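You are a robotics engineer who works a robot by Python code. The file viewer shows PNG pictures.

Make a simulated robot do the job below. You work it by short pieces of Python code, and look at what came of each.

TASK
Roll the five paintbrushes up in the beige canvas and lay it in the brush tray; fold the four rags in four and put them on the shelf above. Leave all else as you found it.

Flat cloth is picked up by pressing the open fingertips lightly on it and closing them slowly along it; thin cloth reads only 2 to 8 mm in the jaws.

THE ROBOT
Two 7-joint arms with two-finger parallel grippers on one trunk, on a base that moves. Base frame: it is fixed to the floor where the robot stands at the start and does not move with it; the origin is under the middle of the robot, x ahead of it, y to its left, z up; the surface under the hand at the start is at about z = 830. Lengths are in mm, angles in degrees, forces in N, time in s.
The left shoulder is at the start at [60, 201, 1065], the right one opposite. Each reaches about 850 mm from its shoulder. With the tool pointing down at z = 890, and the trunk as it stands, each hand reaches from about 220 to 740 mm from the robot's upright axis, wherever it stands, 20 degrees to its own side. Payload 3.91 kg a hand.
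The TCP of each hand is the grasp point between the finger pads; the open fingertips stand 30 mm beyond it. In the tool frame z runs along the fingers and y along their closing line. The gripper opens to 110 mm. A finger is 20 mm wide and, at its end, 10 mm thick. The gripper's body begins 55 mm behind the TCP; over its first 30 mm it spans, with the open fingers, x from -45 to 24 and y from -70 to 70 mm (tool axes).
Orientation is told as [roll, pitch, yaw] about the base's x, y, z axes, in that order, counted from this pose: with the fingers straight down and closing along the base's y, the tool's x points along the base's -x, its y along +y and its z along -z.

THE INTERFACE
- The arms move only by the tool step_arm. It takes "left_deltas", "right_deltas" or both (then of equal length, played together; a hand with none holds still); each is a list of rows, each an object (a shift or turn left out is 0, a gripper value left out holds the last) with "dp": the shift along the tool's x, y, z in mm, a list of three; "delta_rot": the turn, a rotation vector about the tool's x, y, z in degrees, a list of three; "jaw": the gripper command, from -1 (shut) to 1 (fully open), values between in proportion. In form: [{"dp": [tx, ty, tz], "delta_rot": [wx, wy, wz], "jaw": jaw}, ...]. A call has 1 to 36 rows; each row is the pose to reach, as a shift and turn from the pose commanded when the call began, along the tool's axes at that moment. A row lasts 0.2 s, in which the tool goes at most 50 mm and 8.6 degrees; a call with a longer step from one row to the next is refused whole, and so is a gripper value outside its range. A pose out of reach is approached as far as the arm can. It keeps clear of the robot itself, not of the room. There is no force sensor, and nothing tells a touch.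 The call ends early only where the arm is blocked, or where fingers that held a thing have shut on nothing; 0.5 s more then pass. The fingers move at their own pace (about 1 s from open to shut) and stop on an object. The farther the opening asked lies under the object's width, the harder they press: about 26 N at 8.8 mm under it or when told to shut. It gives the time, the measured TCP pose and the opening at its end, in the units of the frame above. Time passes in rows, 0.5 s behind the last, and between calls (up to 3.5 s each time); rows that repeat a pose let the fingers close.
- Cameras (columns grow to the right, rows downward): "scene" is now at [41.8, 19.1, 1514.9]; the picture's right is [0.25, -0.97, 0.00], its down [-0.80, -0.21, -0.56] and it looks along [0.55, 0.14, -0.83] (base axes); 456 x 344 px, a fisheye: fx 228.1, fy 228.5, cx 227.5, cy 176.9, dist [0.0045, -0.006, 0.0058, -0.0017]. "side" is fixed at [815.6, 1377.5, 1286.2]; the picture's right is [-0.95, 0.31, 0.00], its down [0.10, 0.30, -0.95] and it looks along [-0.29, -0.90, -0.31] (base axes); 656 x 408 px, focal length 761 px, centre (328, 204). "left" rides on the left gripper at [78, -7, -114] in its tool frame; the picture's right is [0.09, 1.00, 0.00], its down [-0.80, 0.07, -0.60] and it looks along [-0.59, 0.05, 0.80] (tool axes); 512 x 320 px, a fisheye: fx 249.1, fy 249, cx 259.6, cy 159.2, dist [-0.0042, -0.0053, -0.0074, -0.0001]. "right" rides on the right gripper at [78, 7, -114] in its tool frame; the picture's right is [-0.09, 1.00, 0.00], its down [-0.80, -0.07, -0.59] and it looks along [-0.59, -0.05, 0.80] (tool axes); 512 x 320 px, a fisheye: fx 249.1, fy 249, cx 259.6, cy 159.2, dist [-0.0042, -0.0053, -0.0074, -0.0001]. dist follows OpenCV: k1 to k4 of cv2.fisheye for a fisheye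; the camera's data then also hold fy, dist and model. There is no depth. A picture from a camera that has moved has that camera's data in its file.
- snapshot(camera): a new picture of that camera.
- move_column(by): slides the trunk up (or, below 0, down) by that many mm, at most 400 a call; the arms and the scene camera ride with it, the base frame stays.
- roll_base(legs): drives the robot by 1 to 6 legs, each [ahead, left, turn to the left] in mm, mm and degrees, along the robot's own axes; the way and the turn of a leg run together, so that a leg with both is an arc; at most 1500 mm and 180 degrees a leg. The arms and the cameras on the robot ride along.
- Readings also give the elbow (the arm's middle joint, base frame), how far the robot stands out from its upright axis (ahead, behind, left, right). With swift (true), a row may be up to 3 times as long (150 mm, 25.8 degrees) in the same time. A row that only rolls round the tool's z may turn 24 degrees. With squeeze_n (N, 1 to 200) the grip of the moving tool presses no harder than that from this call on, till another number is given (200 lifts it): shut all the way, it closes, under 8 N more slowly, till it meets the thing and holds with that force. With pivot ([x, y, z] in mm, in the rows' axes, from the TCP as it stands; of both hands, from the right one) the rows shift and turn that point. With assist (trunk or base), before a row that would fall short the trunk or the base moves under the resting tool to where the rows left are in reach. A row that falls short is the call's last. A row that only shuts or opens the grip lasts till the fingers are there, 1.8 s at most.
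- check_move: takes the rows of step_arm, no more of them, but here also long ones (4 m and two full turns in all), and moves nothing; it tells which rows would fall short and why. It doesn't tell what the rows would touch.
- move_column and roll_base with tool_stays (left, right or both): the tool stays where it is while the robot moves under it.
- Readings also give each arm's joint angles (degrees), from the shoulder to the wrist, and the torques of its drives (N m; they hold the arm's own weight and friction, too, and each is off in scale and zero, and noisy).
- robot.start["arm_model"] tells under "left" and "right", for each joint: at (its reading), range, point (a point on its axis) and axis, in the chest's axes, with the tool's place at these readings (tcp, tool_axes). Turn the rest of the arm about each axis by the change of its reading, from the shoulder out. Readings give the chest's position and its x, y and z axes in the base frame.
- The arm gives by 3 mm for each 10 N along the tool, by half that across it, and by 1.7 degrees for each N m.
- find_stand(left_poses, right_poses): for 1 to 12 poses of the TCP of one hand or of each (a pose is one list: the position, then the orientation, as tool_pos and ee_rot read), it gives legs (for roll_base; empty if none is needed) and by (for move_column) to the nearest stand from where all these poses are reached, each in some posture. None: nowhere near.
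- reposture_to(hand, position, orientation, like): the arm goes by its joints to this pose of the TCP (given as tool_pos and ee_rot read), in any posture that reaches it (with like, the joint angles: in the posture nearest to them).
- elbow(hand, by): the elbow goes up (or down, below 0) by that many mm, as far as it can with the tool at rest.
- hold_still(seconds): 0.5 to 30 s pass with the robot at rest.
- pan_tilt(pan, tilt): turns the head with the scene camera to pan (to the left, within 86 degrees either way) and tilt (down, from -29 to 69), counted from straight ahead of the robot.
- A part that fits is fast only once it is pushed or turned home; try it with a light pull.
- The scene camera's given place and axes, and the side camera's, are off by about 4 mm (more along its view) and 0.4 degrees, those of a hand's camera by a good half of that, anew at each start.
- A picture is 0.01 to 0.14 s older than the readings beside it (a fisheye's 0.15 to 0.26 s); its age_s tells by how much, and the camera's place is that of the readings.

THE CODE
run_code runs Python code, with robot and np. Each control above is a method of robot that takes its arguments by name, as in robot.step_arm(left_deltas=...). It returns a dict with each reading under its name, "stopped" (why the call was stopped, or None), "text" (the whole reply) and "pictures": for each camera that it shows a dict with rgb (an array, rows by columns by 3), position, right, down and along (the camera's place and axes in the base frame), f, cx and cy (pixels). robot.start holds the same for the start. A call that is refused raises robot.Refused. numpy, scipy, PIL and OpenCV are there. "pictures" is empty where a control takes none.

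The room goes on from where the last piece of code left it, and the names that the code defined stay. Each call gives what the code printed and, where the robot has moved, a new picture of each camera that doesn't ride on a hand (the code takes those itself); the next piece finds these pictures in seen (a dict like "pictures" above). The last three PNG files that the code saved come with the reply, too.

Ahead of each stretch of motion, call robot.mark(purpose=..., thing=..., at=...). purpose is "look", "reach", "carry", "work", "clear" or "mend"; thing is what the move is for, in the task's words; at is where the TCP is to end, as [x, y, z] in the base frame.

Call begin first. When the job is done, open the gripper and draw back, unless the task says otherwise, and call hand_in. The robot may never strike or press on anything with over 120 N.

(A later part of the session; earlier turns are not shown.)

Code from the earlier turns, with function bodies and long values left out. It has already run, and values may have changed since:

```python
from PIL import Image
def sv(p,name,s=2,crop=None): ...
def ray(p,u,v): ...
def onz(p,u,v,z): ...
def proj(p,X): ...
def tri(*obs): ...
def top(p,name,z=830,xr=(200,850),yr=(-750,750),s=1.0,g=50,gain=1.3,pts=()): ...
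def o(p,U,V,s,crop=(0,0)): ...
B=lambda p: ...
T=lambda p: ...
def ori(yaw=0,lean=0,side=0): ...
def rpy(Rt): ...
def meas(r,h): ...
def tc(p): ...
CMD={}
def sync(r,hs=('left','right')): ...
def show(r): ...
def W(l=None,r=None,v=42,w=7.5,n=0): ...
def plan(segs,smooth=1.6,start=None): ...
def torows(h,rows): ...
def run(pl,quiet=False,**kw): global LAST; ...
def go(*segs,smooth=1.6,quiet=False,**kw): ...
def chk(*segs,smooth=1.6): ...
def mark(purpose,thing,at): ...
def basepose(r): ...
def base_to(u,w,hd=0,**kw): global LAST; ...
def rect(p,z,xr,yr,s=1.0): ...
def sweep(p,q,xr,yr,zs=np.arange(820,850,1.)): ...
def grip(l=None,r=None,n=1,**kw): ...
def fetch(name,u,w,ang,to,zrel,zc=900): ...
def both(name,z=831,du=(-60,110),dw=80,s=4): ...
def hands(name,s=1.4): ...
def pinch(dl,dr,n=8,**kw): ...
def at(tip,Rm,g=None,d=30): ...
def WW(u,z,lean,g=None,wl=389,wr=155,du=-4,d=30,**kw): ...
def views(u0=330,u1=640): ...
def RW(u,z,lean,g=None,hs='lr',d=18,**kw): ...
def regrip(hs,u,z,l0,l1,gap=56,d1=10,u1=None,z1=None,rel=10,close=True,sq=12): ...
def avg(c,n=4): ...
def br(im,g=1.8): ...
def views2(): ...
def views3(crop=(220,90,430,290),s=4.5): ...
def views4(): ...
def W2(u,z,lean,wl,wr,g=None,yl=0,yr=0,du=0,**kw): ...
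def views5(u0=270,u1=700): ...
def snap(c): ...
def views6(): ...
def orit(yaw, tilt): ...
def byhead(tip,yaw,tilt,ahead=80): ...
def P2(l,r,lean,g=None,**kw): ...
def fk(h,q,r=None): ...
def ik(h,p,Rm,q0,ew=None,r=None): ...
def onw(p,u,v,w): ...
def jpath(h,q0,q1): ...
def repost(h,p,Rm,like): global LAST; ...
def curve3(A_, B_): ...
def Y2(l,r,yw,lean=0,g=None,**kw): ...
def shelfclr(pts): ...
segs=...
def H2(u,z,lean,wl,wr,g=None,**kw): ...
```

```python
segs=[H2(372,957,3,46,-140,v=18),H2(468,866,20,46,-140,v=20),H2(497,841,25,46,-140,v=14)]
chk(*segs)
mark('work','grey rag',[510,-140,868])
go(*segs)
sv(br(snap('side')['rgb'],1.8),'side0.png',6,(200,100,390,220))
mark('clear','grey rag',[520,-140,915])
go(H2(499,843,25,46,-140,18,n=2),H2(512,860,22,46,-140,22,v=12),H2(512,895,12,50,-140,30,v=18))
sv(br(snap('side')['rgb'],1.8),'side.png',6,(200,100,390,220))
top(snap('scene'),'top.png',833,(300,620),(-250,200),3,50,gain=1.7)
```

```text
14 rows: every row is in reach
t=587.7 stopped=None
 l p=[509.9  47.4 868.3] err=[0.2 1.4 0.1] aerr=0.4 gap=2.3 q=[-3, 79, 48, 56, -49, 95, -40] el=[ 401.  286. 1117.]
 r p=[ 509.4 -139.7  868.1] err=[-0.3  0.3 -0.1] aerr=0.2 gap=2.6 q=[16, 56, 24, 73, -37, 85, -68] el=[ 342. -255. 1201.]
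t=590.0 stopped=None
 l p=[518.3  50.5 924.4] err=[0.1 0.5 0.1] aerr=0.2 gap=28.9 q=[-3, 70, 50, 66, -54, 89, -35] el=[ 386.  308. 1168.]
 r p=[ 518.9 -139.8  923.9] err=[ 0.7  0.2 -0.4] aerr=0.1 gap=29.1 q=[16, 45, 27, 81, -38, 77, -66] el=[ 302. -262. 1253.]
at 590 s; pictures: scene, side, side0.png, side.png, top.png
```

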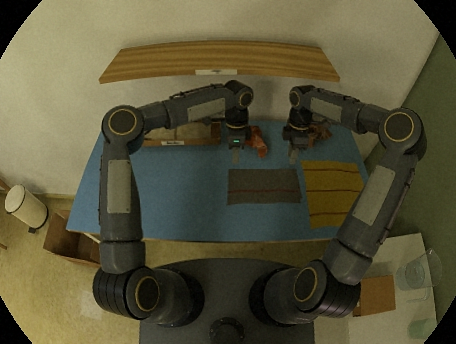

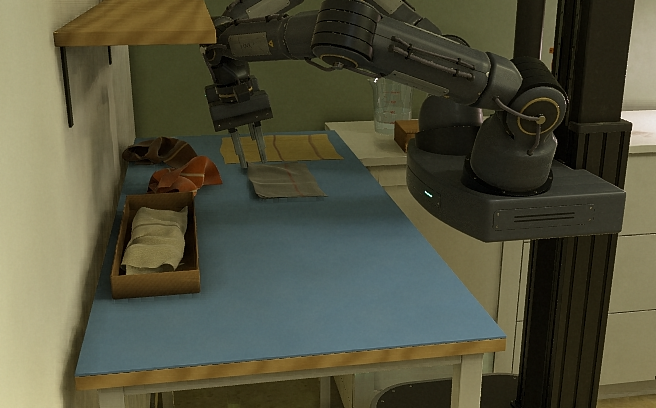

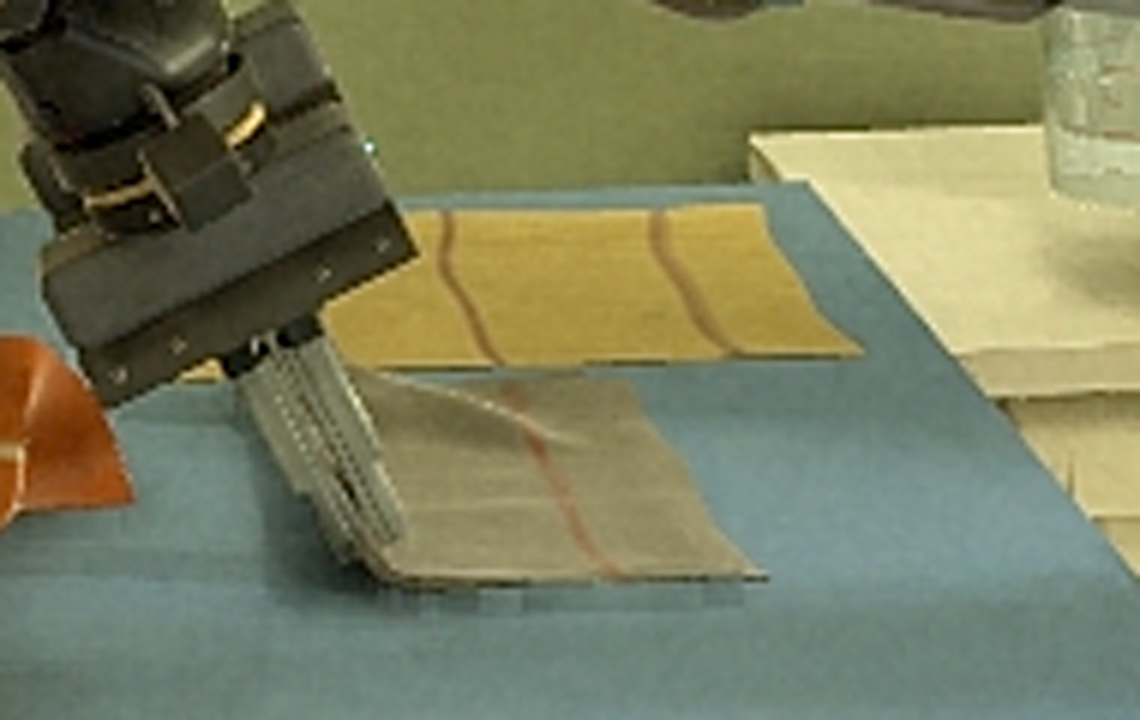

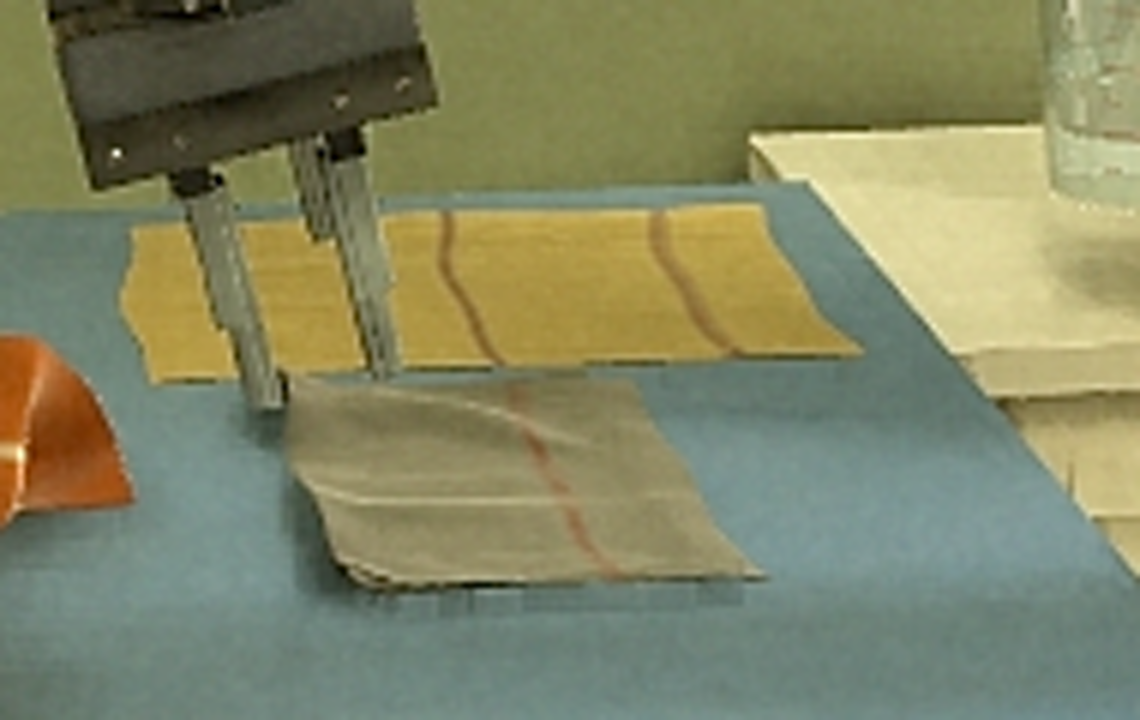

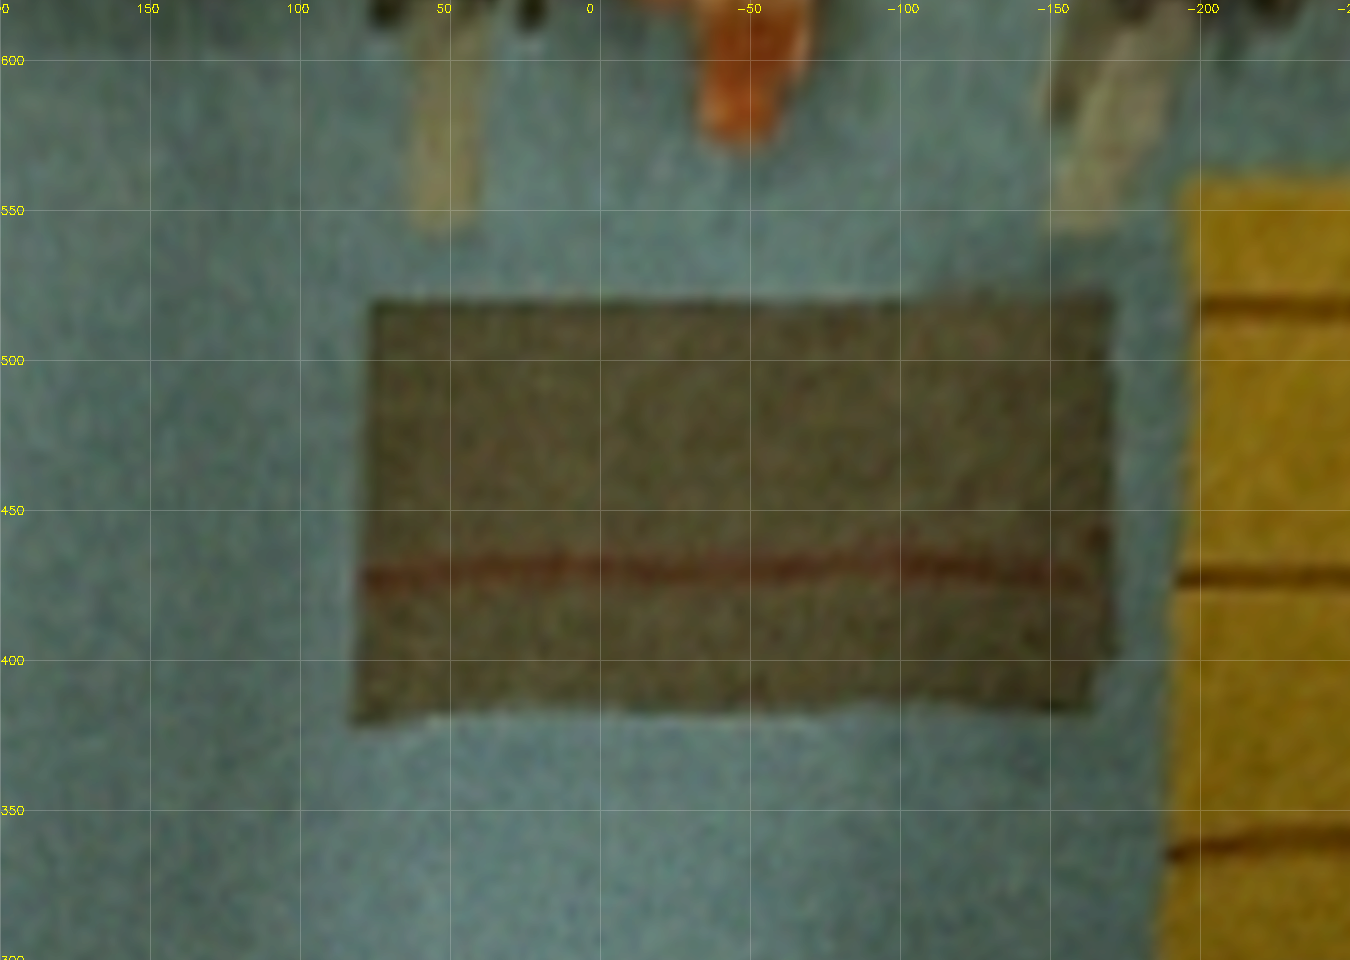

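```python
mark('reach','grey rag',[451,-46,859.5])
segs=[W(l=([450,230,945],ori(-60),36),r=([453,-55,905],ori(5),44),v=36,w=8.2),W(l=([440,250,945],ori(-50),36),r=([451,-46.5,880],ori(0),44),v=16),W(r=([451,-46.5,859.5],ori(0),44),v=8)]
chk(*segs);go(*segs)
cr=snap('right');top(cr,'top0.png',832,(360,540),(-190,100),3.5,20,gain=2,pts=[CMD['right'][0]])
pinch(None,[0,0,0])
cr=snap('right');sv(br(cr['rgb'],2),'r.png',2)
top(snap('scene'),'top.png',833,(300,620),(-250,200),3,50,gain=1.7)
```

```text
17 rows: every row is in reach
t=594.9 stopped=None
 l p=[440.  250.2 945.3] err=[-0.   0.2  0.3] aerr=0.2 gap=34.8 q=[27, 36, 50, 108, -52, 67, -2] el=[ 247.  463. 1275.]
 r p=[451.2 -45.3 862. ] err=[0.2 1.2 2.5] aerr=0.2 gap=43.7 q=[-8, 41, 5, 107, -36, 42, 40] el=[ 290. -180. 1301.]
t=603.5 stopped=None
 l p=[440.  250.3 945.3] err=[-0.   0.3  0.3] aerr=0.2 gap=34.8 q=[27, 36, 50, 108, -52, 67, -2] el=[ 247.  463. 1275.]
 r p=[451.6 -45.3 862. ] err=[0.6 1.2 2.5] aerr=0.3 gap=5.7 q=[-8, 41, 5, 107, -36, 42, 40] el=[ 290. -180. 1301.]
at 604 s; pictures: scene, side, top0.png, r.png, top.png
```

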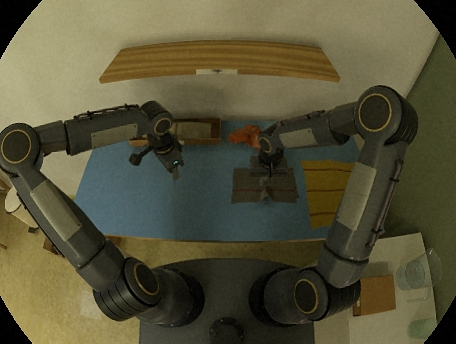

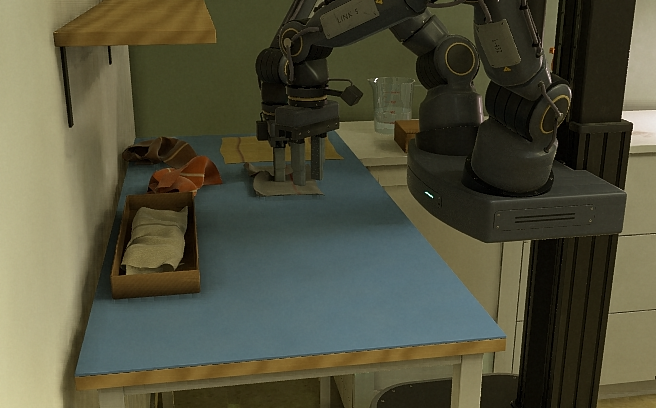

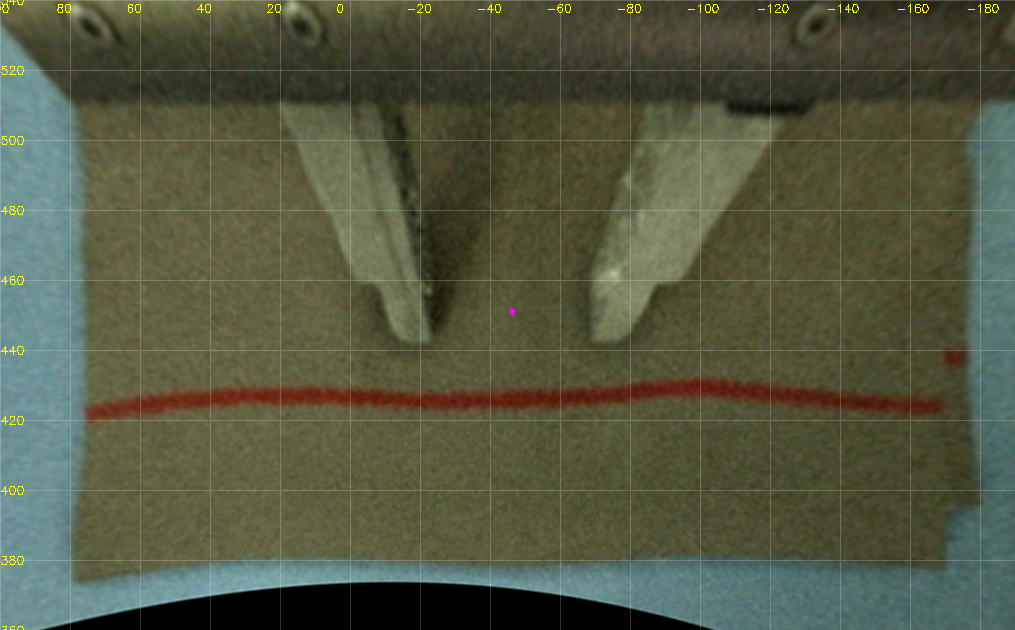

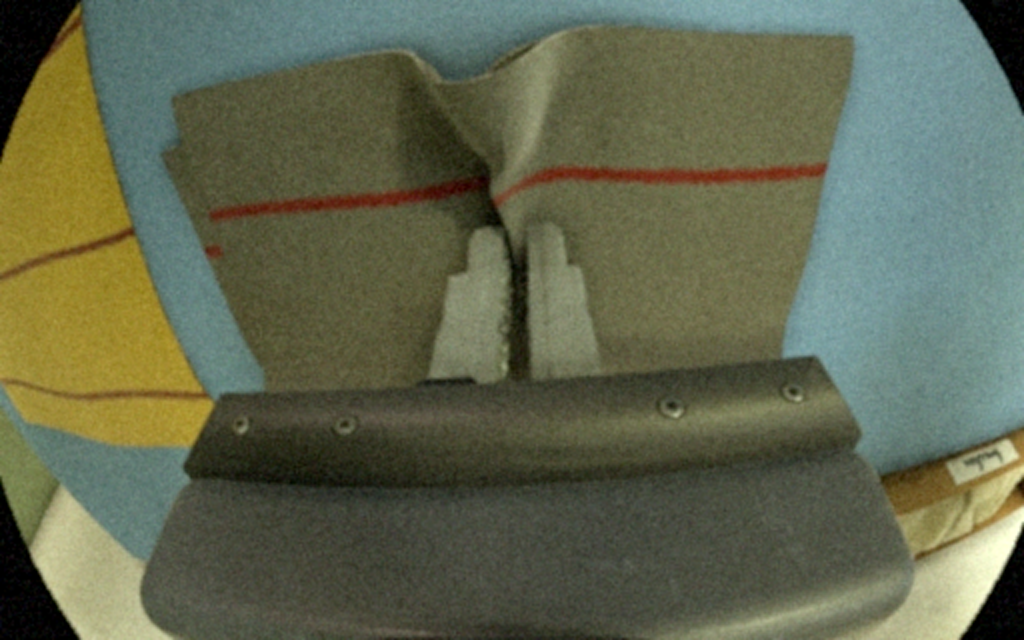

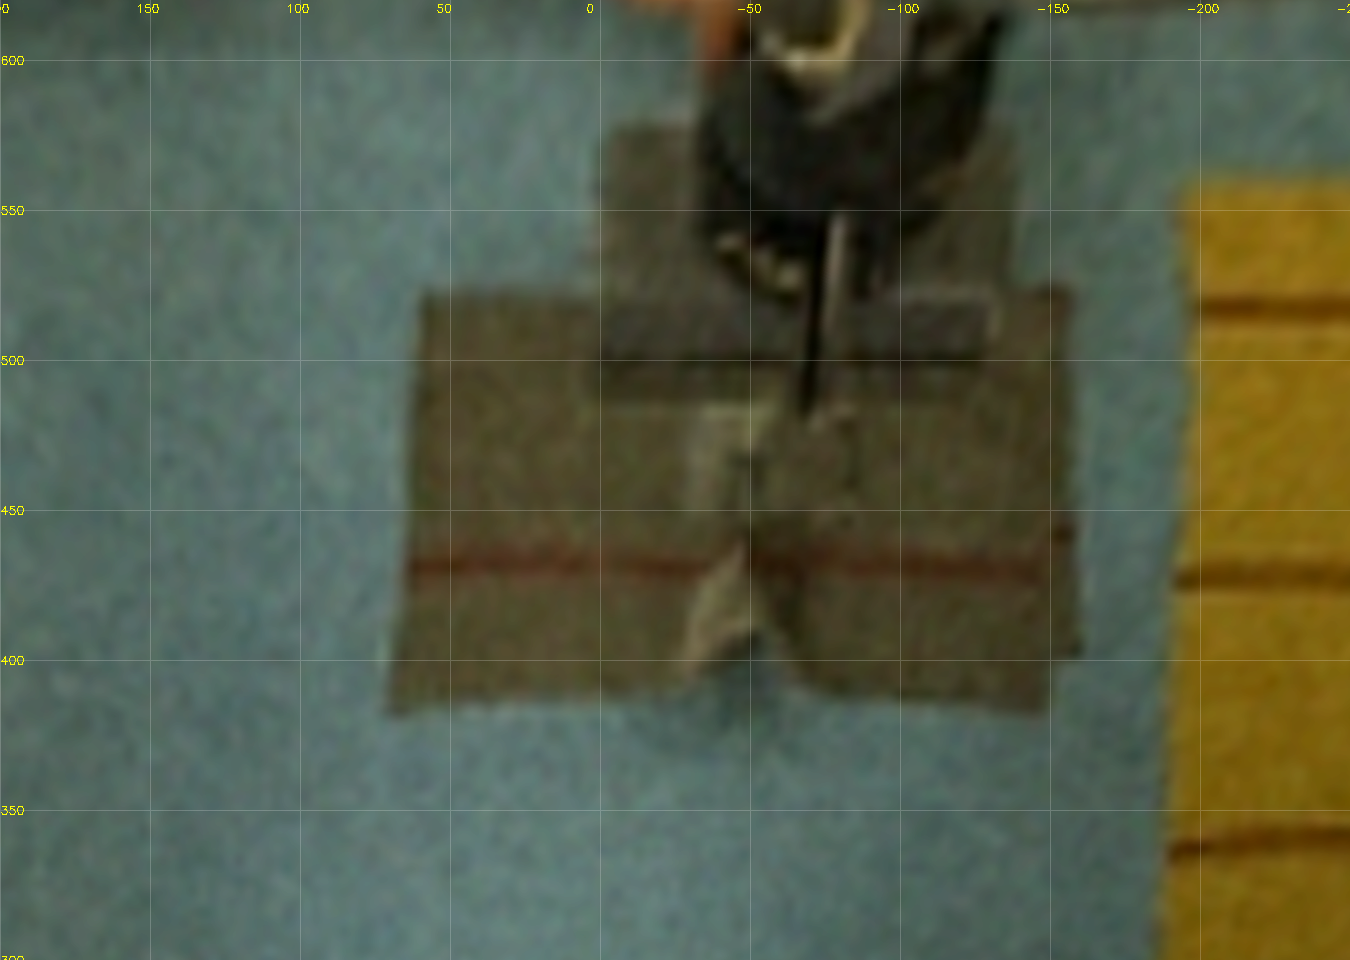

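```python
mark('carry','grey rag',[440,-70,1040])
go(W(r=([451,-46.5,910],ori(0),None),v=16),W(r=([448,-50,985],ori(5),None),v=22),W(r=([440,-70,1040],ori(45),None),v=26,w=8))
sv(br(snap('side')['rgb'],1.8),'side.png',6,(200,40,390,220))
sv(br(snap('right')['rgb'],1.8),'r.png',2)
sv(br(snap('scene')['rgb'],1.8),'scene.png',6,(200,90,350,230))
```

```text
t=606.7 stopped=None
 l p=[440.1 250.  945.3] err=[ 0.1 -0.   0.3] aerr=0.2 gap=34.8 q=[27, 36, 50, 108, -52, 67, -2] el=[ 246.  462. 1275.]
 r p=[ 439.9  -69.5 1040.3] err=[-0.1  0.5  0.3] aerr=0.3 gap=2.1 q=[-1, 20, 21, 100, -27, 71, -13] el=[ 189. -228. 1348.]
at 608 s; pictures: scene, side, side.png, r.png, scene.png
```

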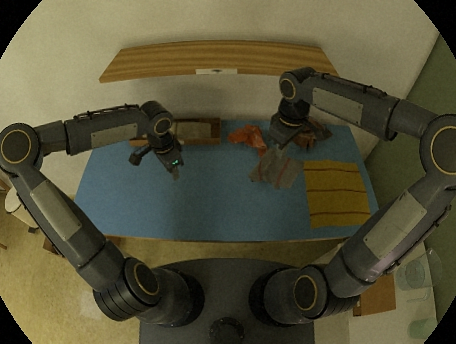

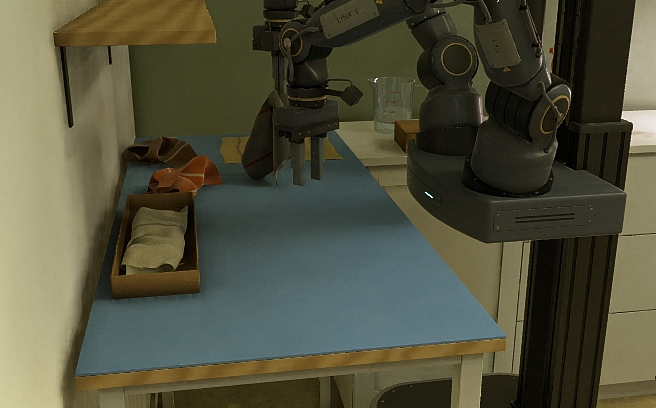

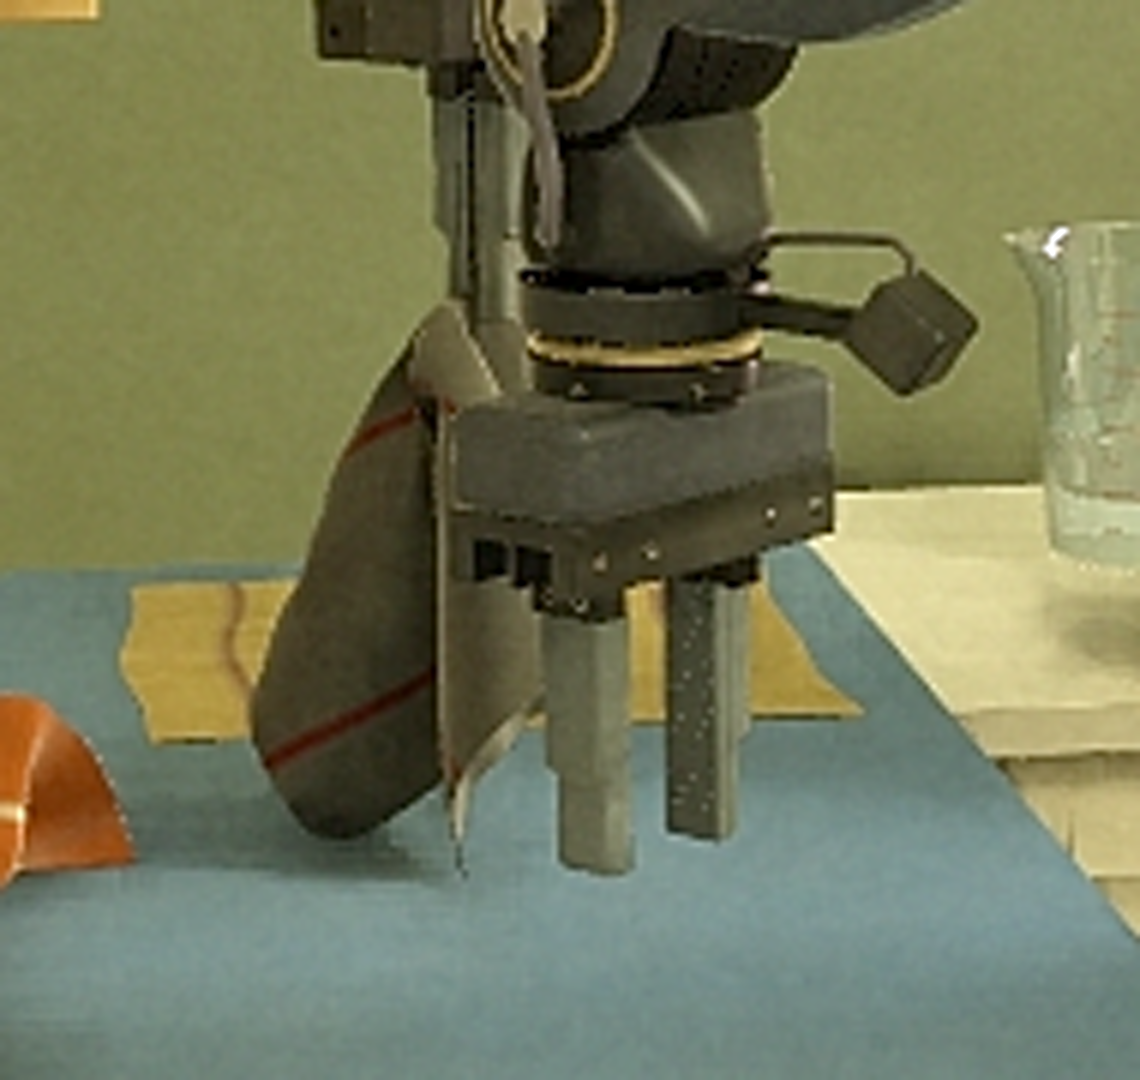

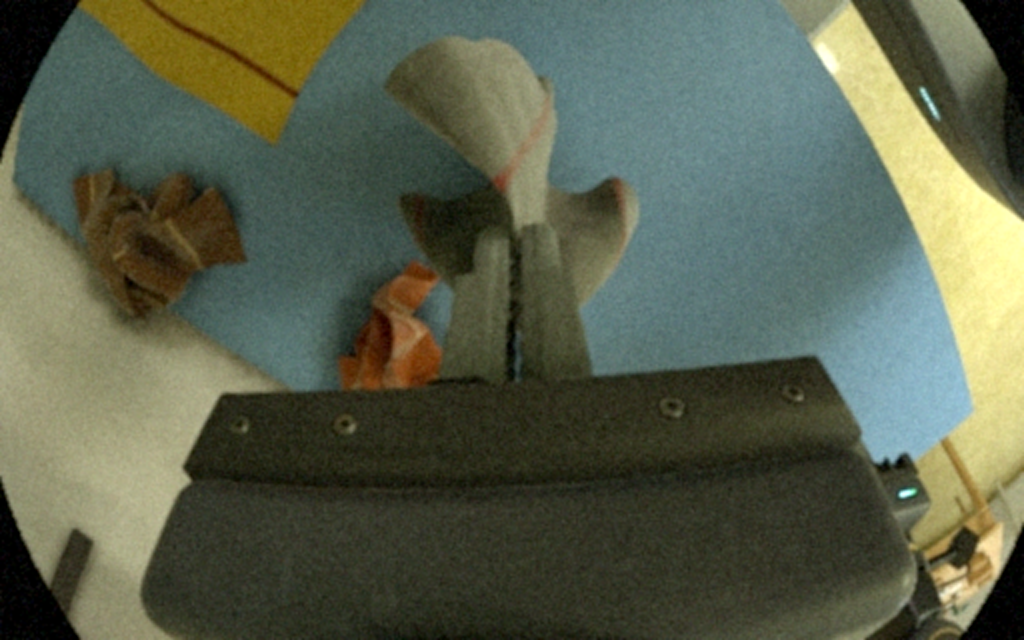

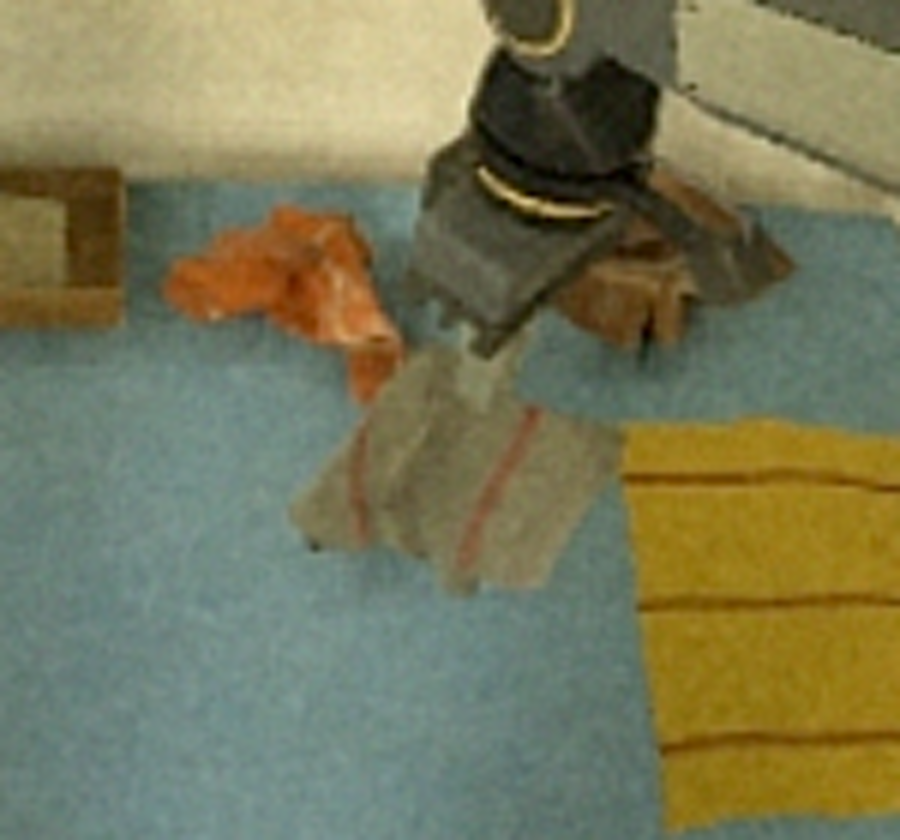

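```python
mark('mend','grey rag',[365,-20,866])
go(W(r=([500,-30,1035],ori(0),None),v=24,w=8),W(r=([470,-20,990],ori(0),None),v=22),W(r=([372,-20,880],ori(0),None),v=22),W(r=([362,-20,864],ori(0),None),v=10))
top(snap('scene'),'top.png',833,(240,620),(-250,200),3,50,gain=1.7)
sv(br(snap('right')['rgb'],1.8),'r.png',2)
sv(br(snap('side')['rgb'],1.8),'side.png',6,(200,100,390,220))
```

```text
t=612.1 stopped=None
 l p=[440.1 250.3 945.2] err=[0.1 0.3 0.2] aerr=0.2 gap=34.8 q=[27, 36, 50, 108, -52, 67, -2] el=[ 247.  463. 1275.]
 r p=[361.9 -19.2 865.1] err=[-0.1  0.8  1.1] aerr=0.2 gap=2.1 q=[-16, 35, 4, 124, -40, 35, 56] el=[ 259. -166. 1327.]
at 612 s; pictures: scene, side, top.png, r.png, side.png
```

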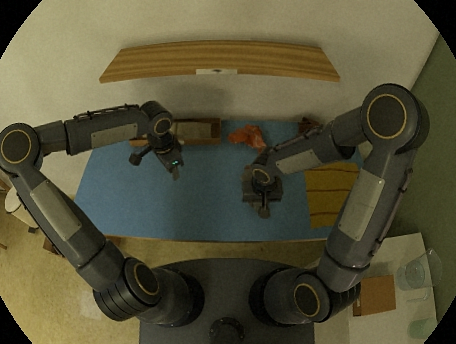

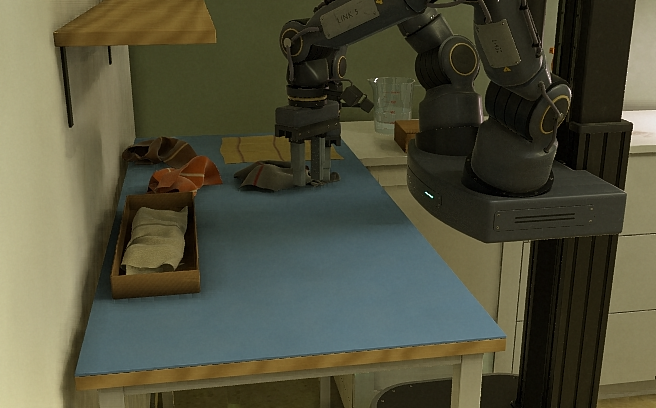

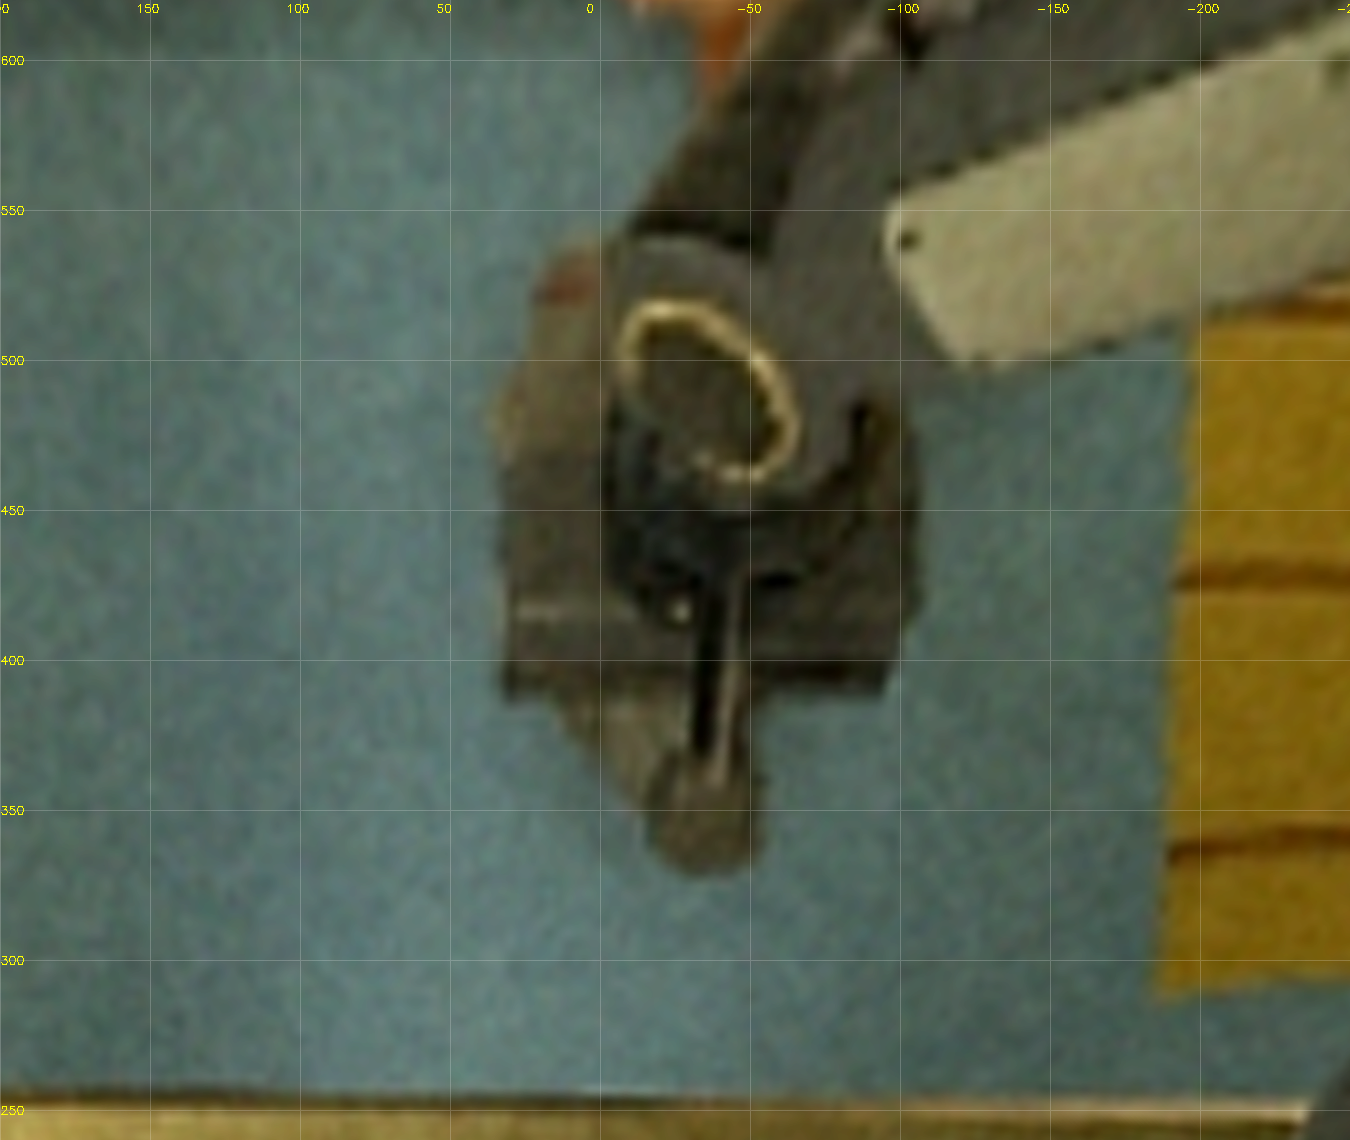

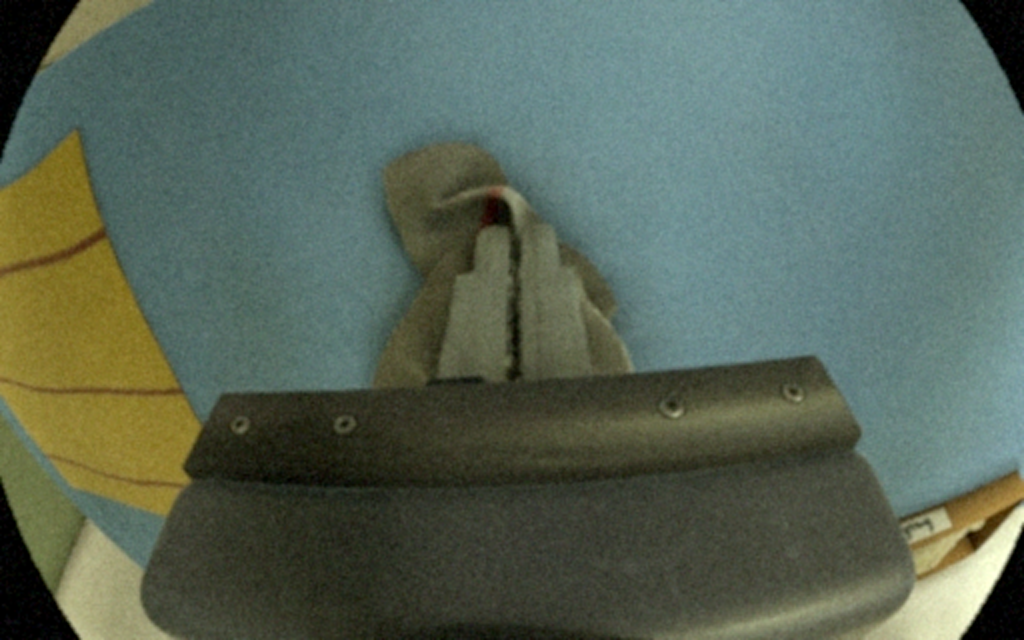

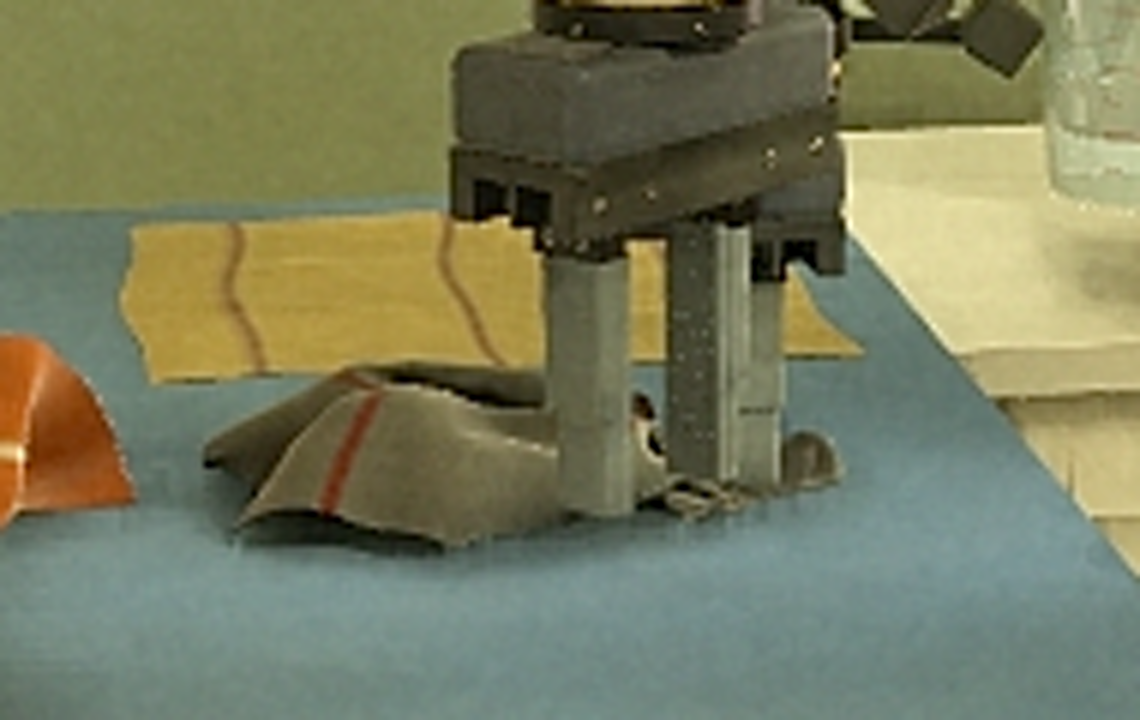

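```python
mark('mend','grey rag',[450,-30,985])
go(W(r=([362,-20,866],ori(0),36),n=2),W(r=([368,-20,925],ori(0),36),v=24),W(r=([455,-35,985],ori(0),36),v=36))
cr=snap('right');sv(br(cr['rgb'],2),'r.png',2)
top(cr,'top.png',845,(290,600),(-170,120),3.5,20,gain=2.2)
sv(br(snap('side')['rgb'],2),'side.png',8,(215,140,360,210))
```

```text
t=614.8 stopped=None
 l p=[440.2 250.1 945.2] err=[0.2 0.1 0.2] aerr=0.2 gap=34.8 q=[27, 36, 50, 108, -52, 67, -2] el=[ 246.  462. 1275.]
 r p=[455.1 -34.2 985.1] err=[0.1 0.8 0.1] aerr=0.3 gap=35.9 q=[-10, 28, 11, 100, -27, 62, 35] el=[ 230. -195. 1339.]
at 615 s; pictures: scene, side, r.png, top.png, side.png
```

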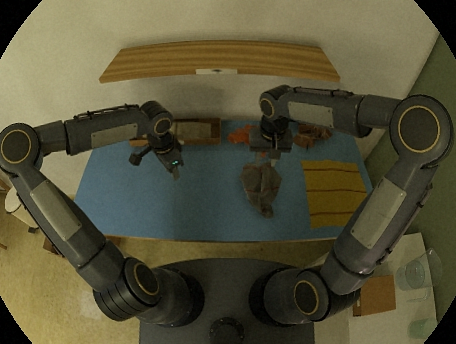

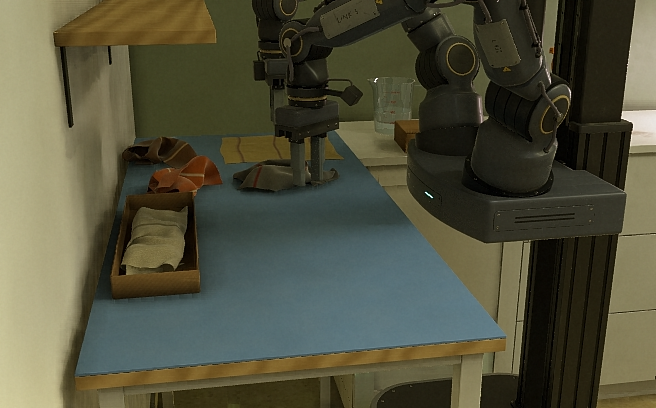

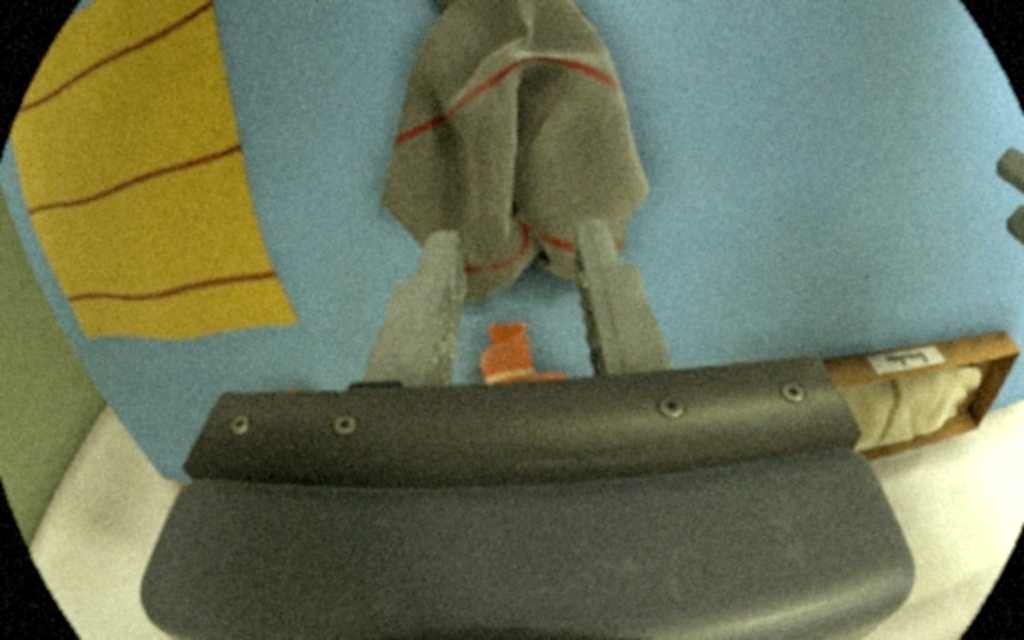

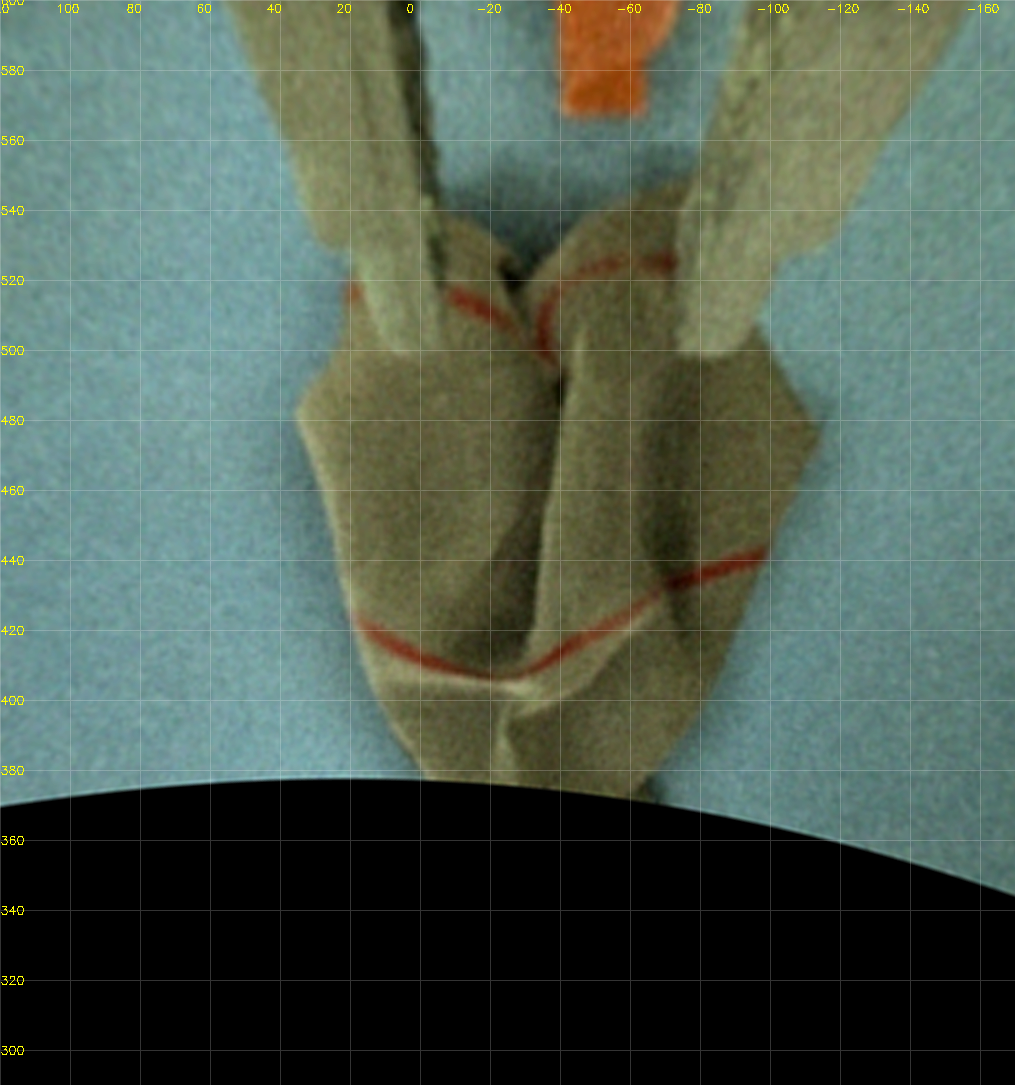

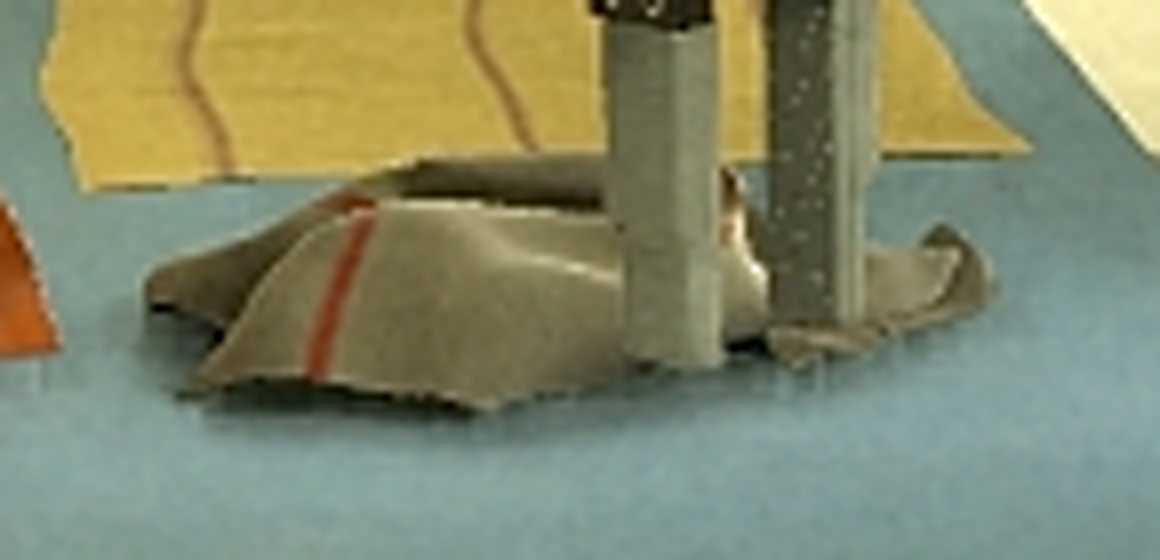

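```python
cs=snap('side');sc=snap('scene');cl=snap('left')
for U,V in((178,397),(315,380),(480,410),(148,300)):print(onz(*o(cs,U,V,8,(215,140)),832).round())
top(sc,'top.png',835,(290,600),(-170,120),3.5,20,gain=2)
sv(br(cl['rgb'],2),'l.png',2)
```

```text
[542.  -3. 832.]
[507. -11. 832.]
[469.  22. 832.]
[543. -91. 832.]
at 615 s; pictures: top.png, l.png
```

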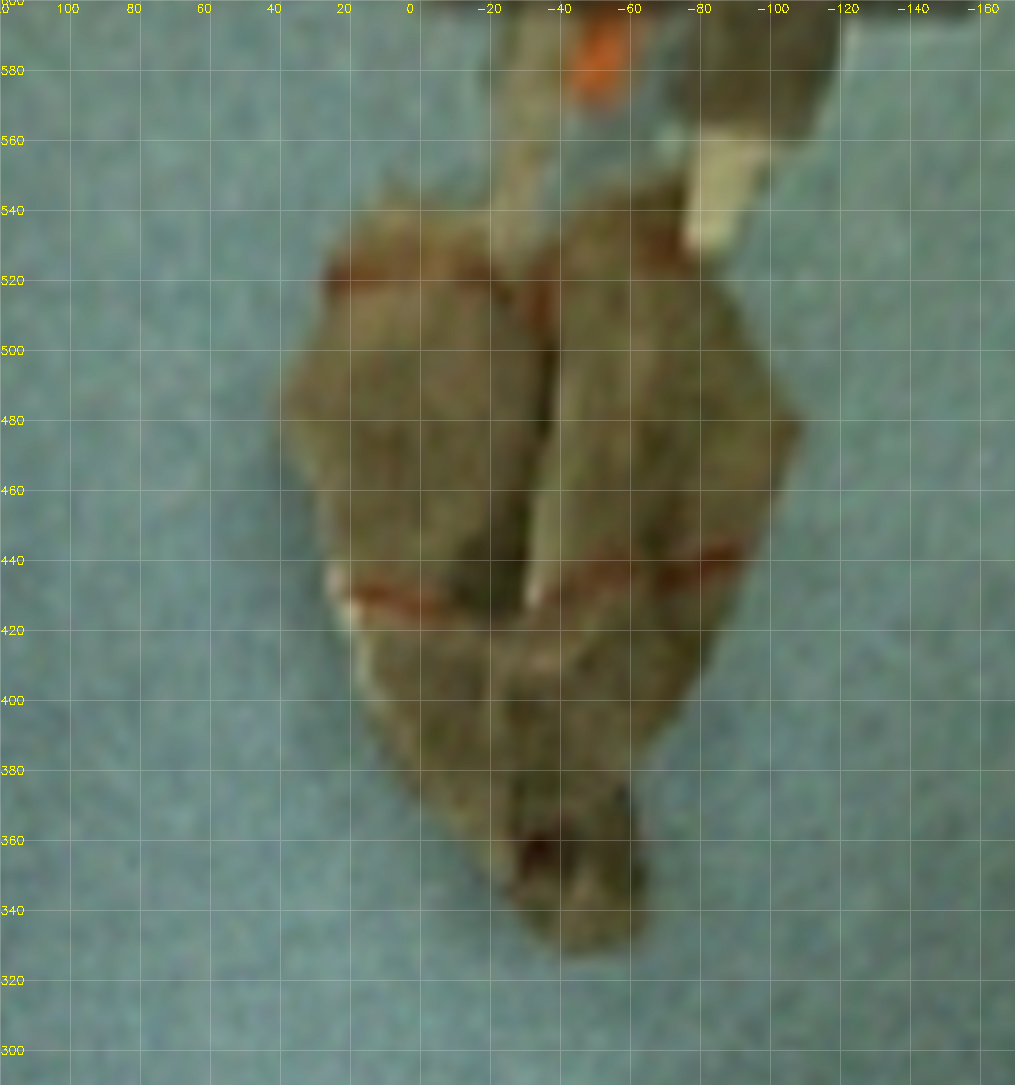

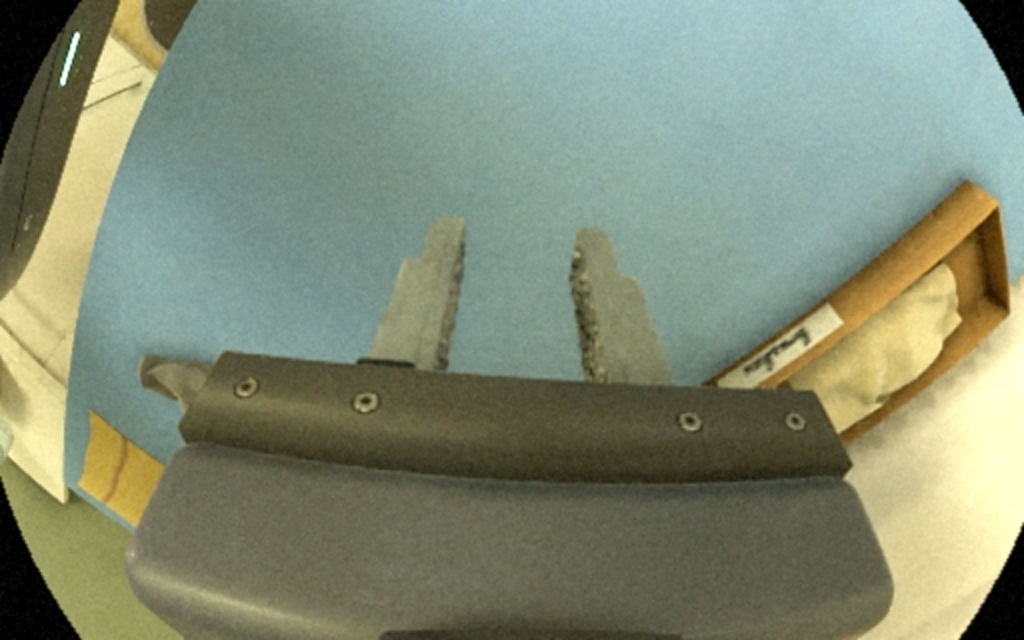

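```python
mark('mend','grey rag',[534,20,905])
segs=[W(l=at([525,60,900],ori(0,0,-20),34),r=at([525,-88,900],ori(0,0,20),34),v=36,w=7.5),W(l=at([534,9,878],ori(0,0,-20),34),r=at([536,-86,878],ori(0,0,20),34),v=16)]
chk(*segs);go(*segs)
cl=snap('left');cr=snap('right')
a=top(cl,None,835,(460,590),(-130,60),4,20,gain=2.2);b=top(cr,None,835,(460,590),(-130,60),4,20,gain=2.2)
Image.fromarray(np.hstack([a,b])).save('both.png')
sv(np.hstack([br(cl['rgb'],2),br(cr['rgb'],2)]),'hands.png',1.5)
```

```text
13 rows: every row is in reach
t=618.5 stopped=None
 l p=[533.9  20.  906.5] err=[-0.1  0.8  0.3] aerr=0.1 gap=34.8 q=[0, 61, 39, 79, -43, 55, 50] el=[ 367.  335. 1203.]
 r p=[535.8 -95.6 905.9] err=[-0.2  0.7 -0.3] aerr=0.1 gap=35.9 q=[14, 41, 16, 88, -13, 52, 6] el=[ 288. -257. 1270.]
at 618 s; pictures: scene, side, both.png, hands.png
```

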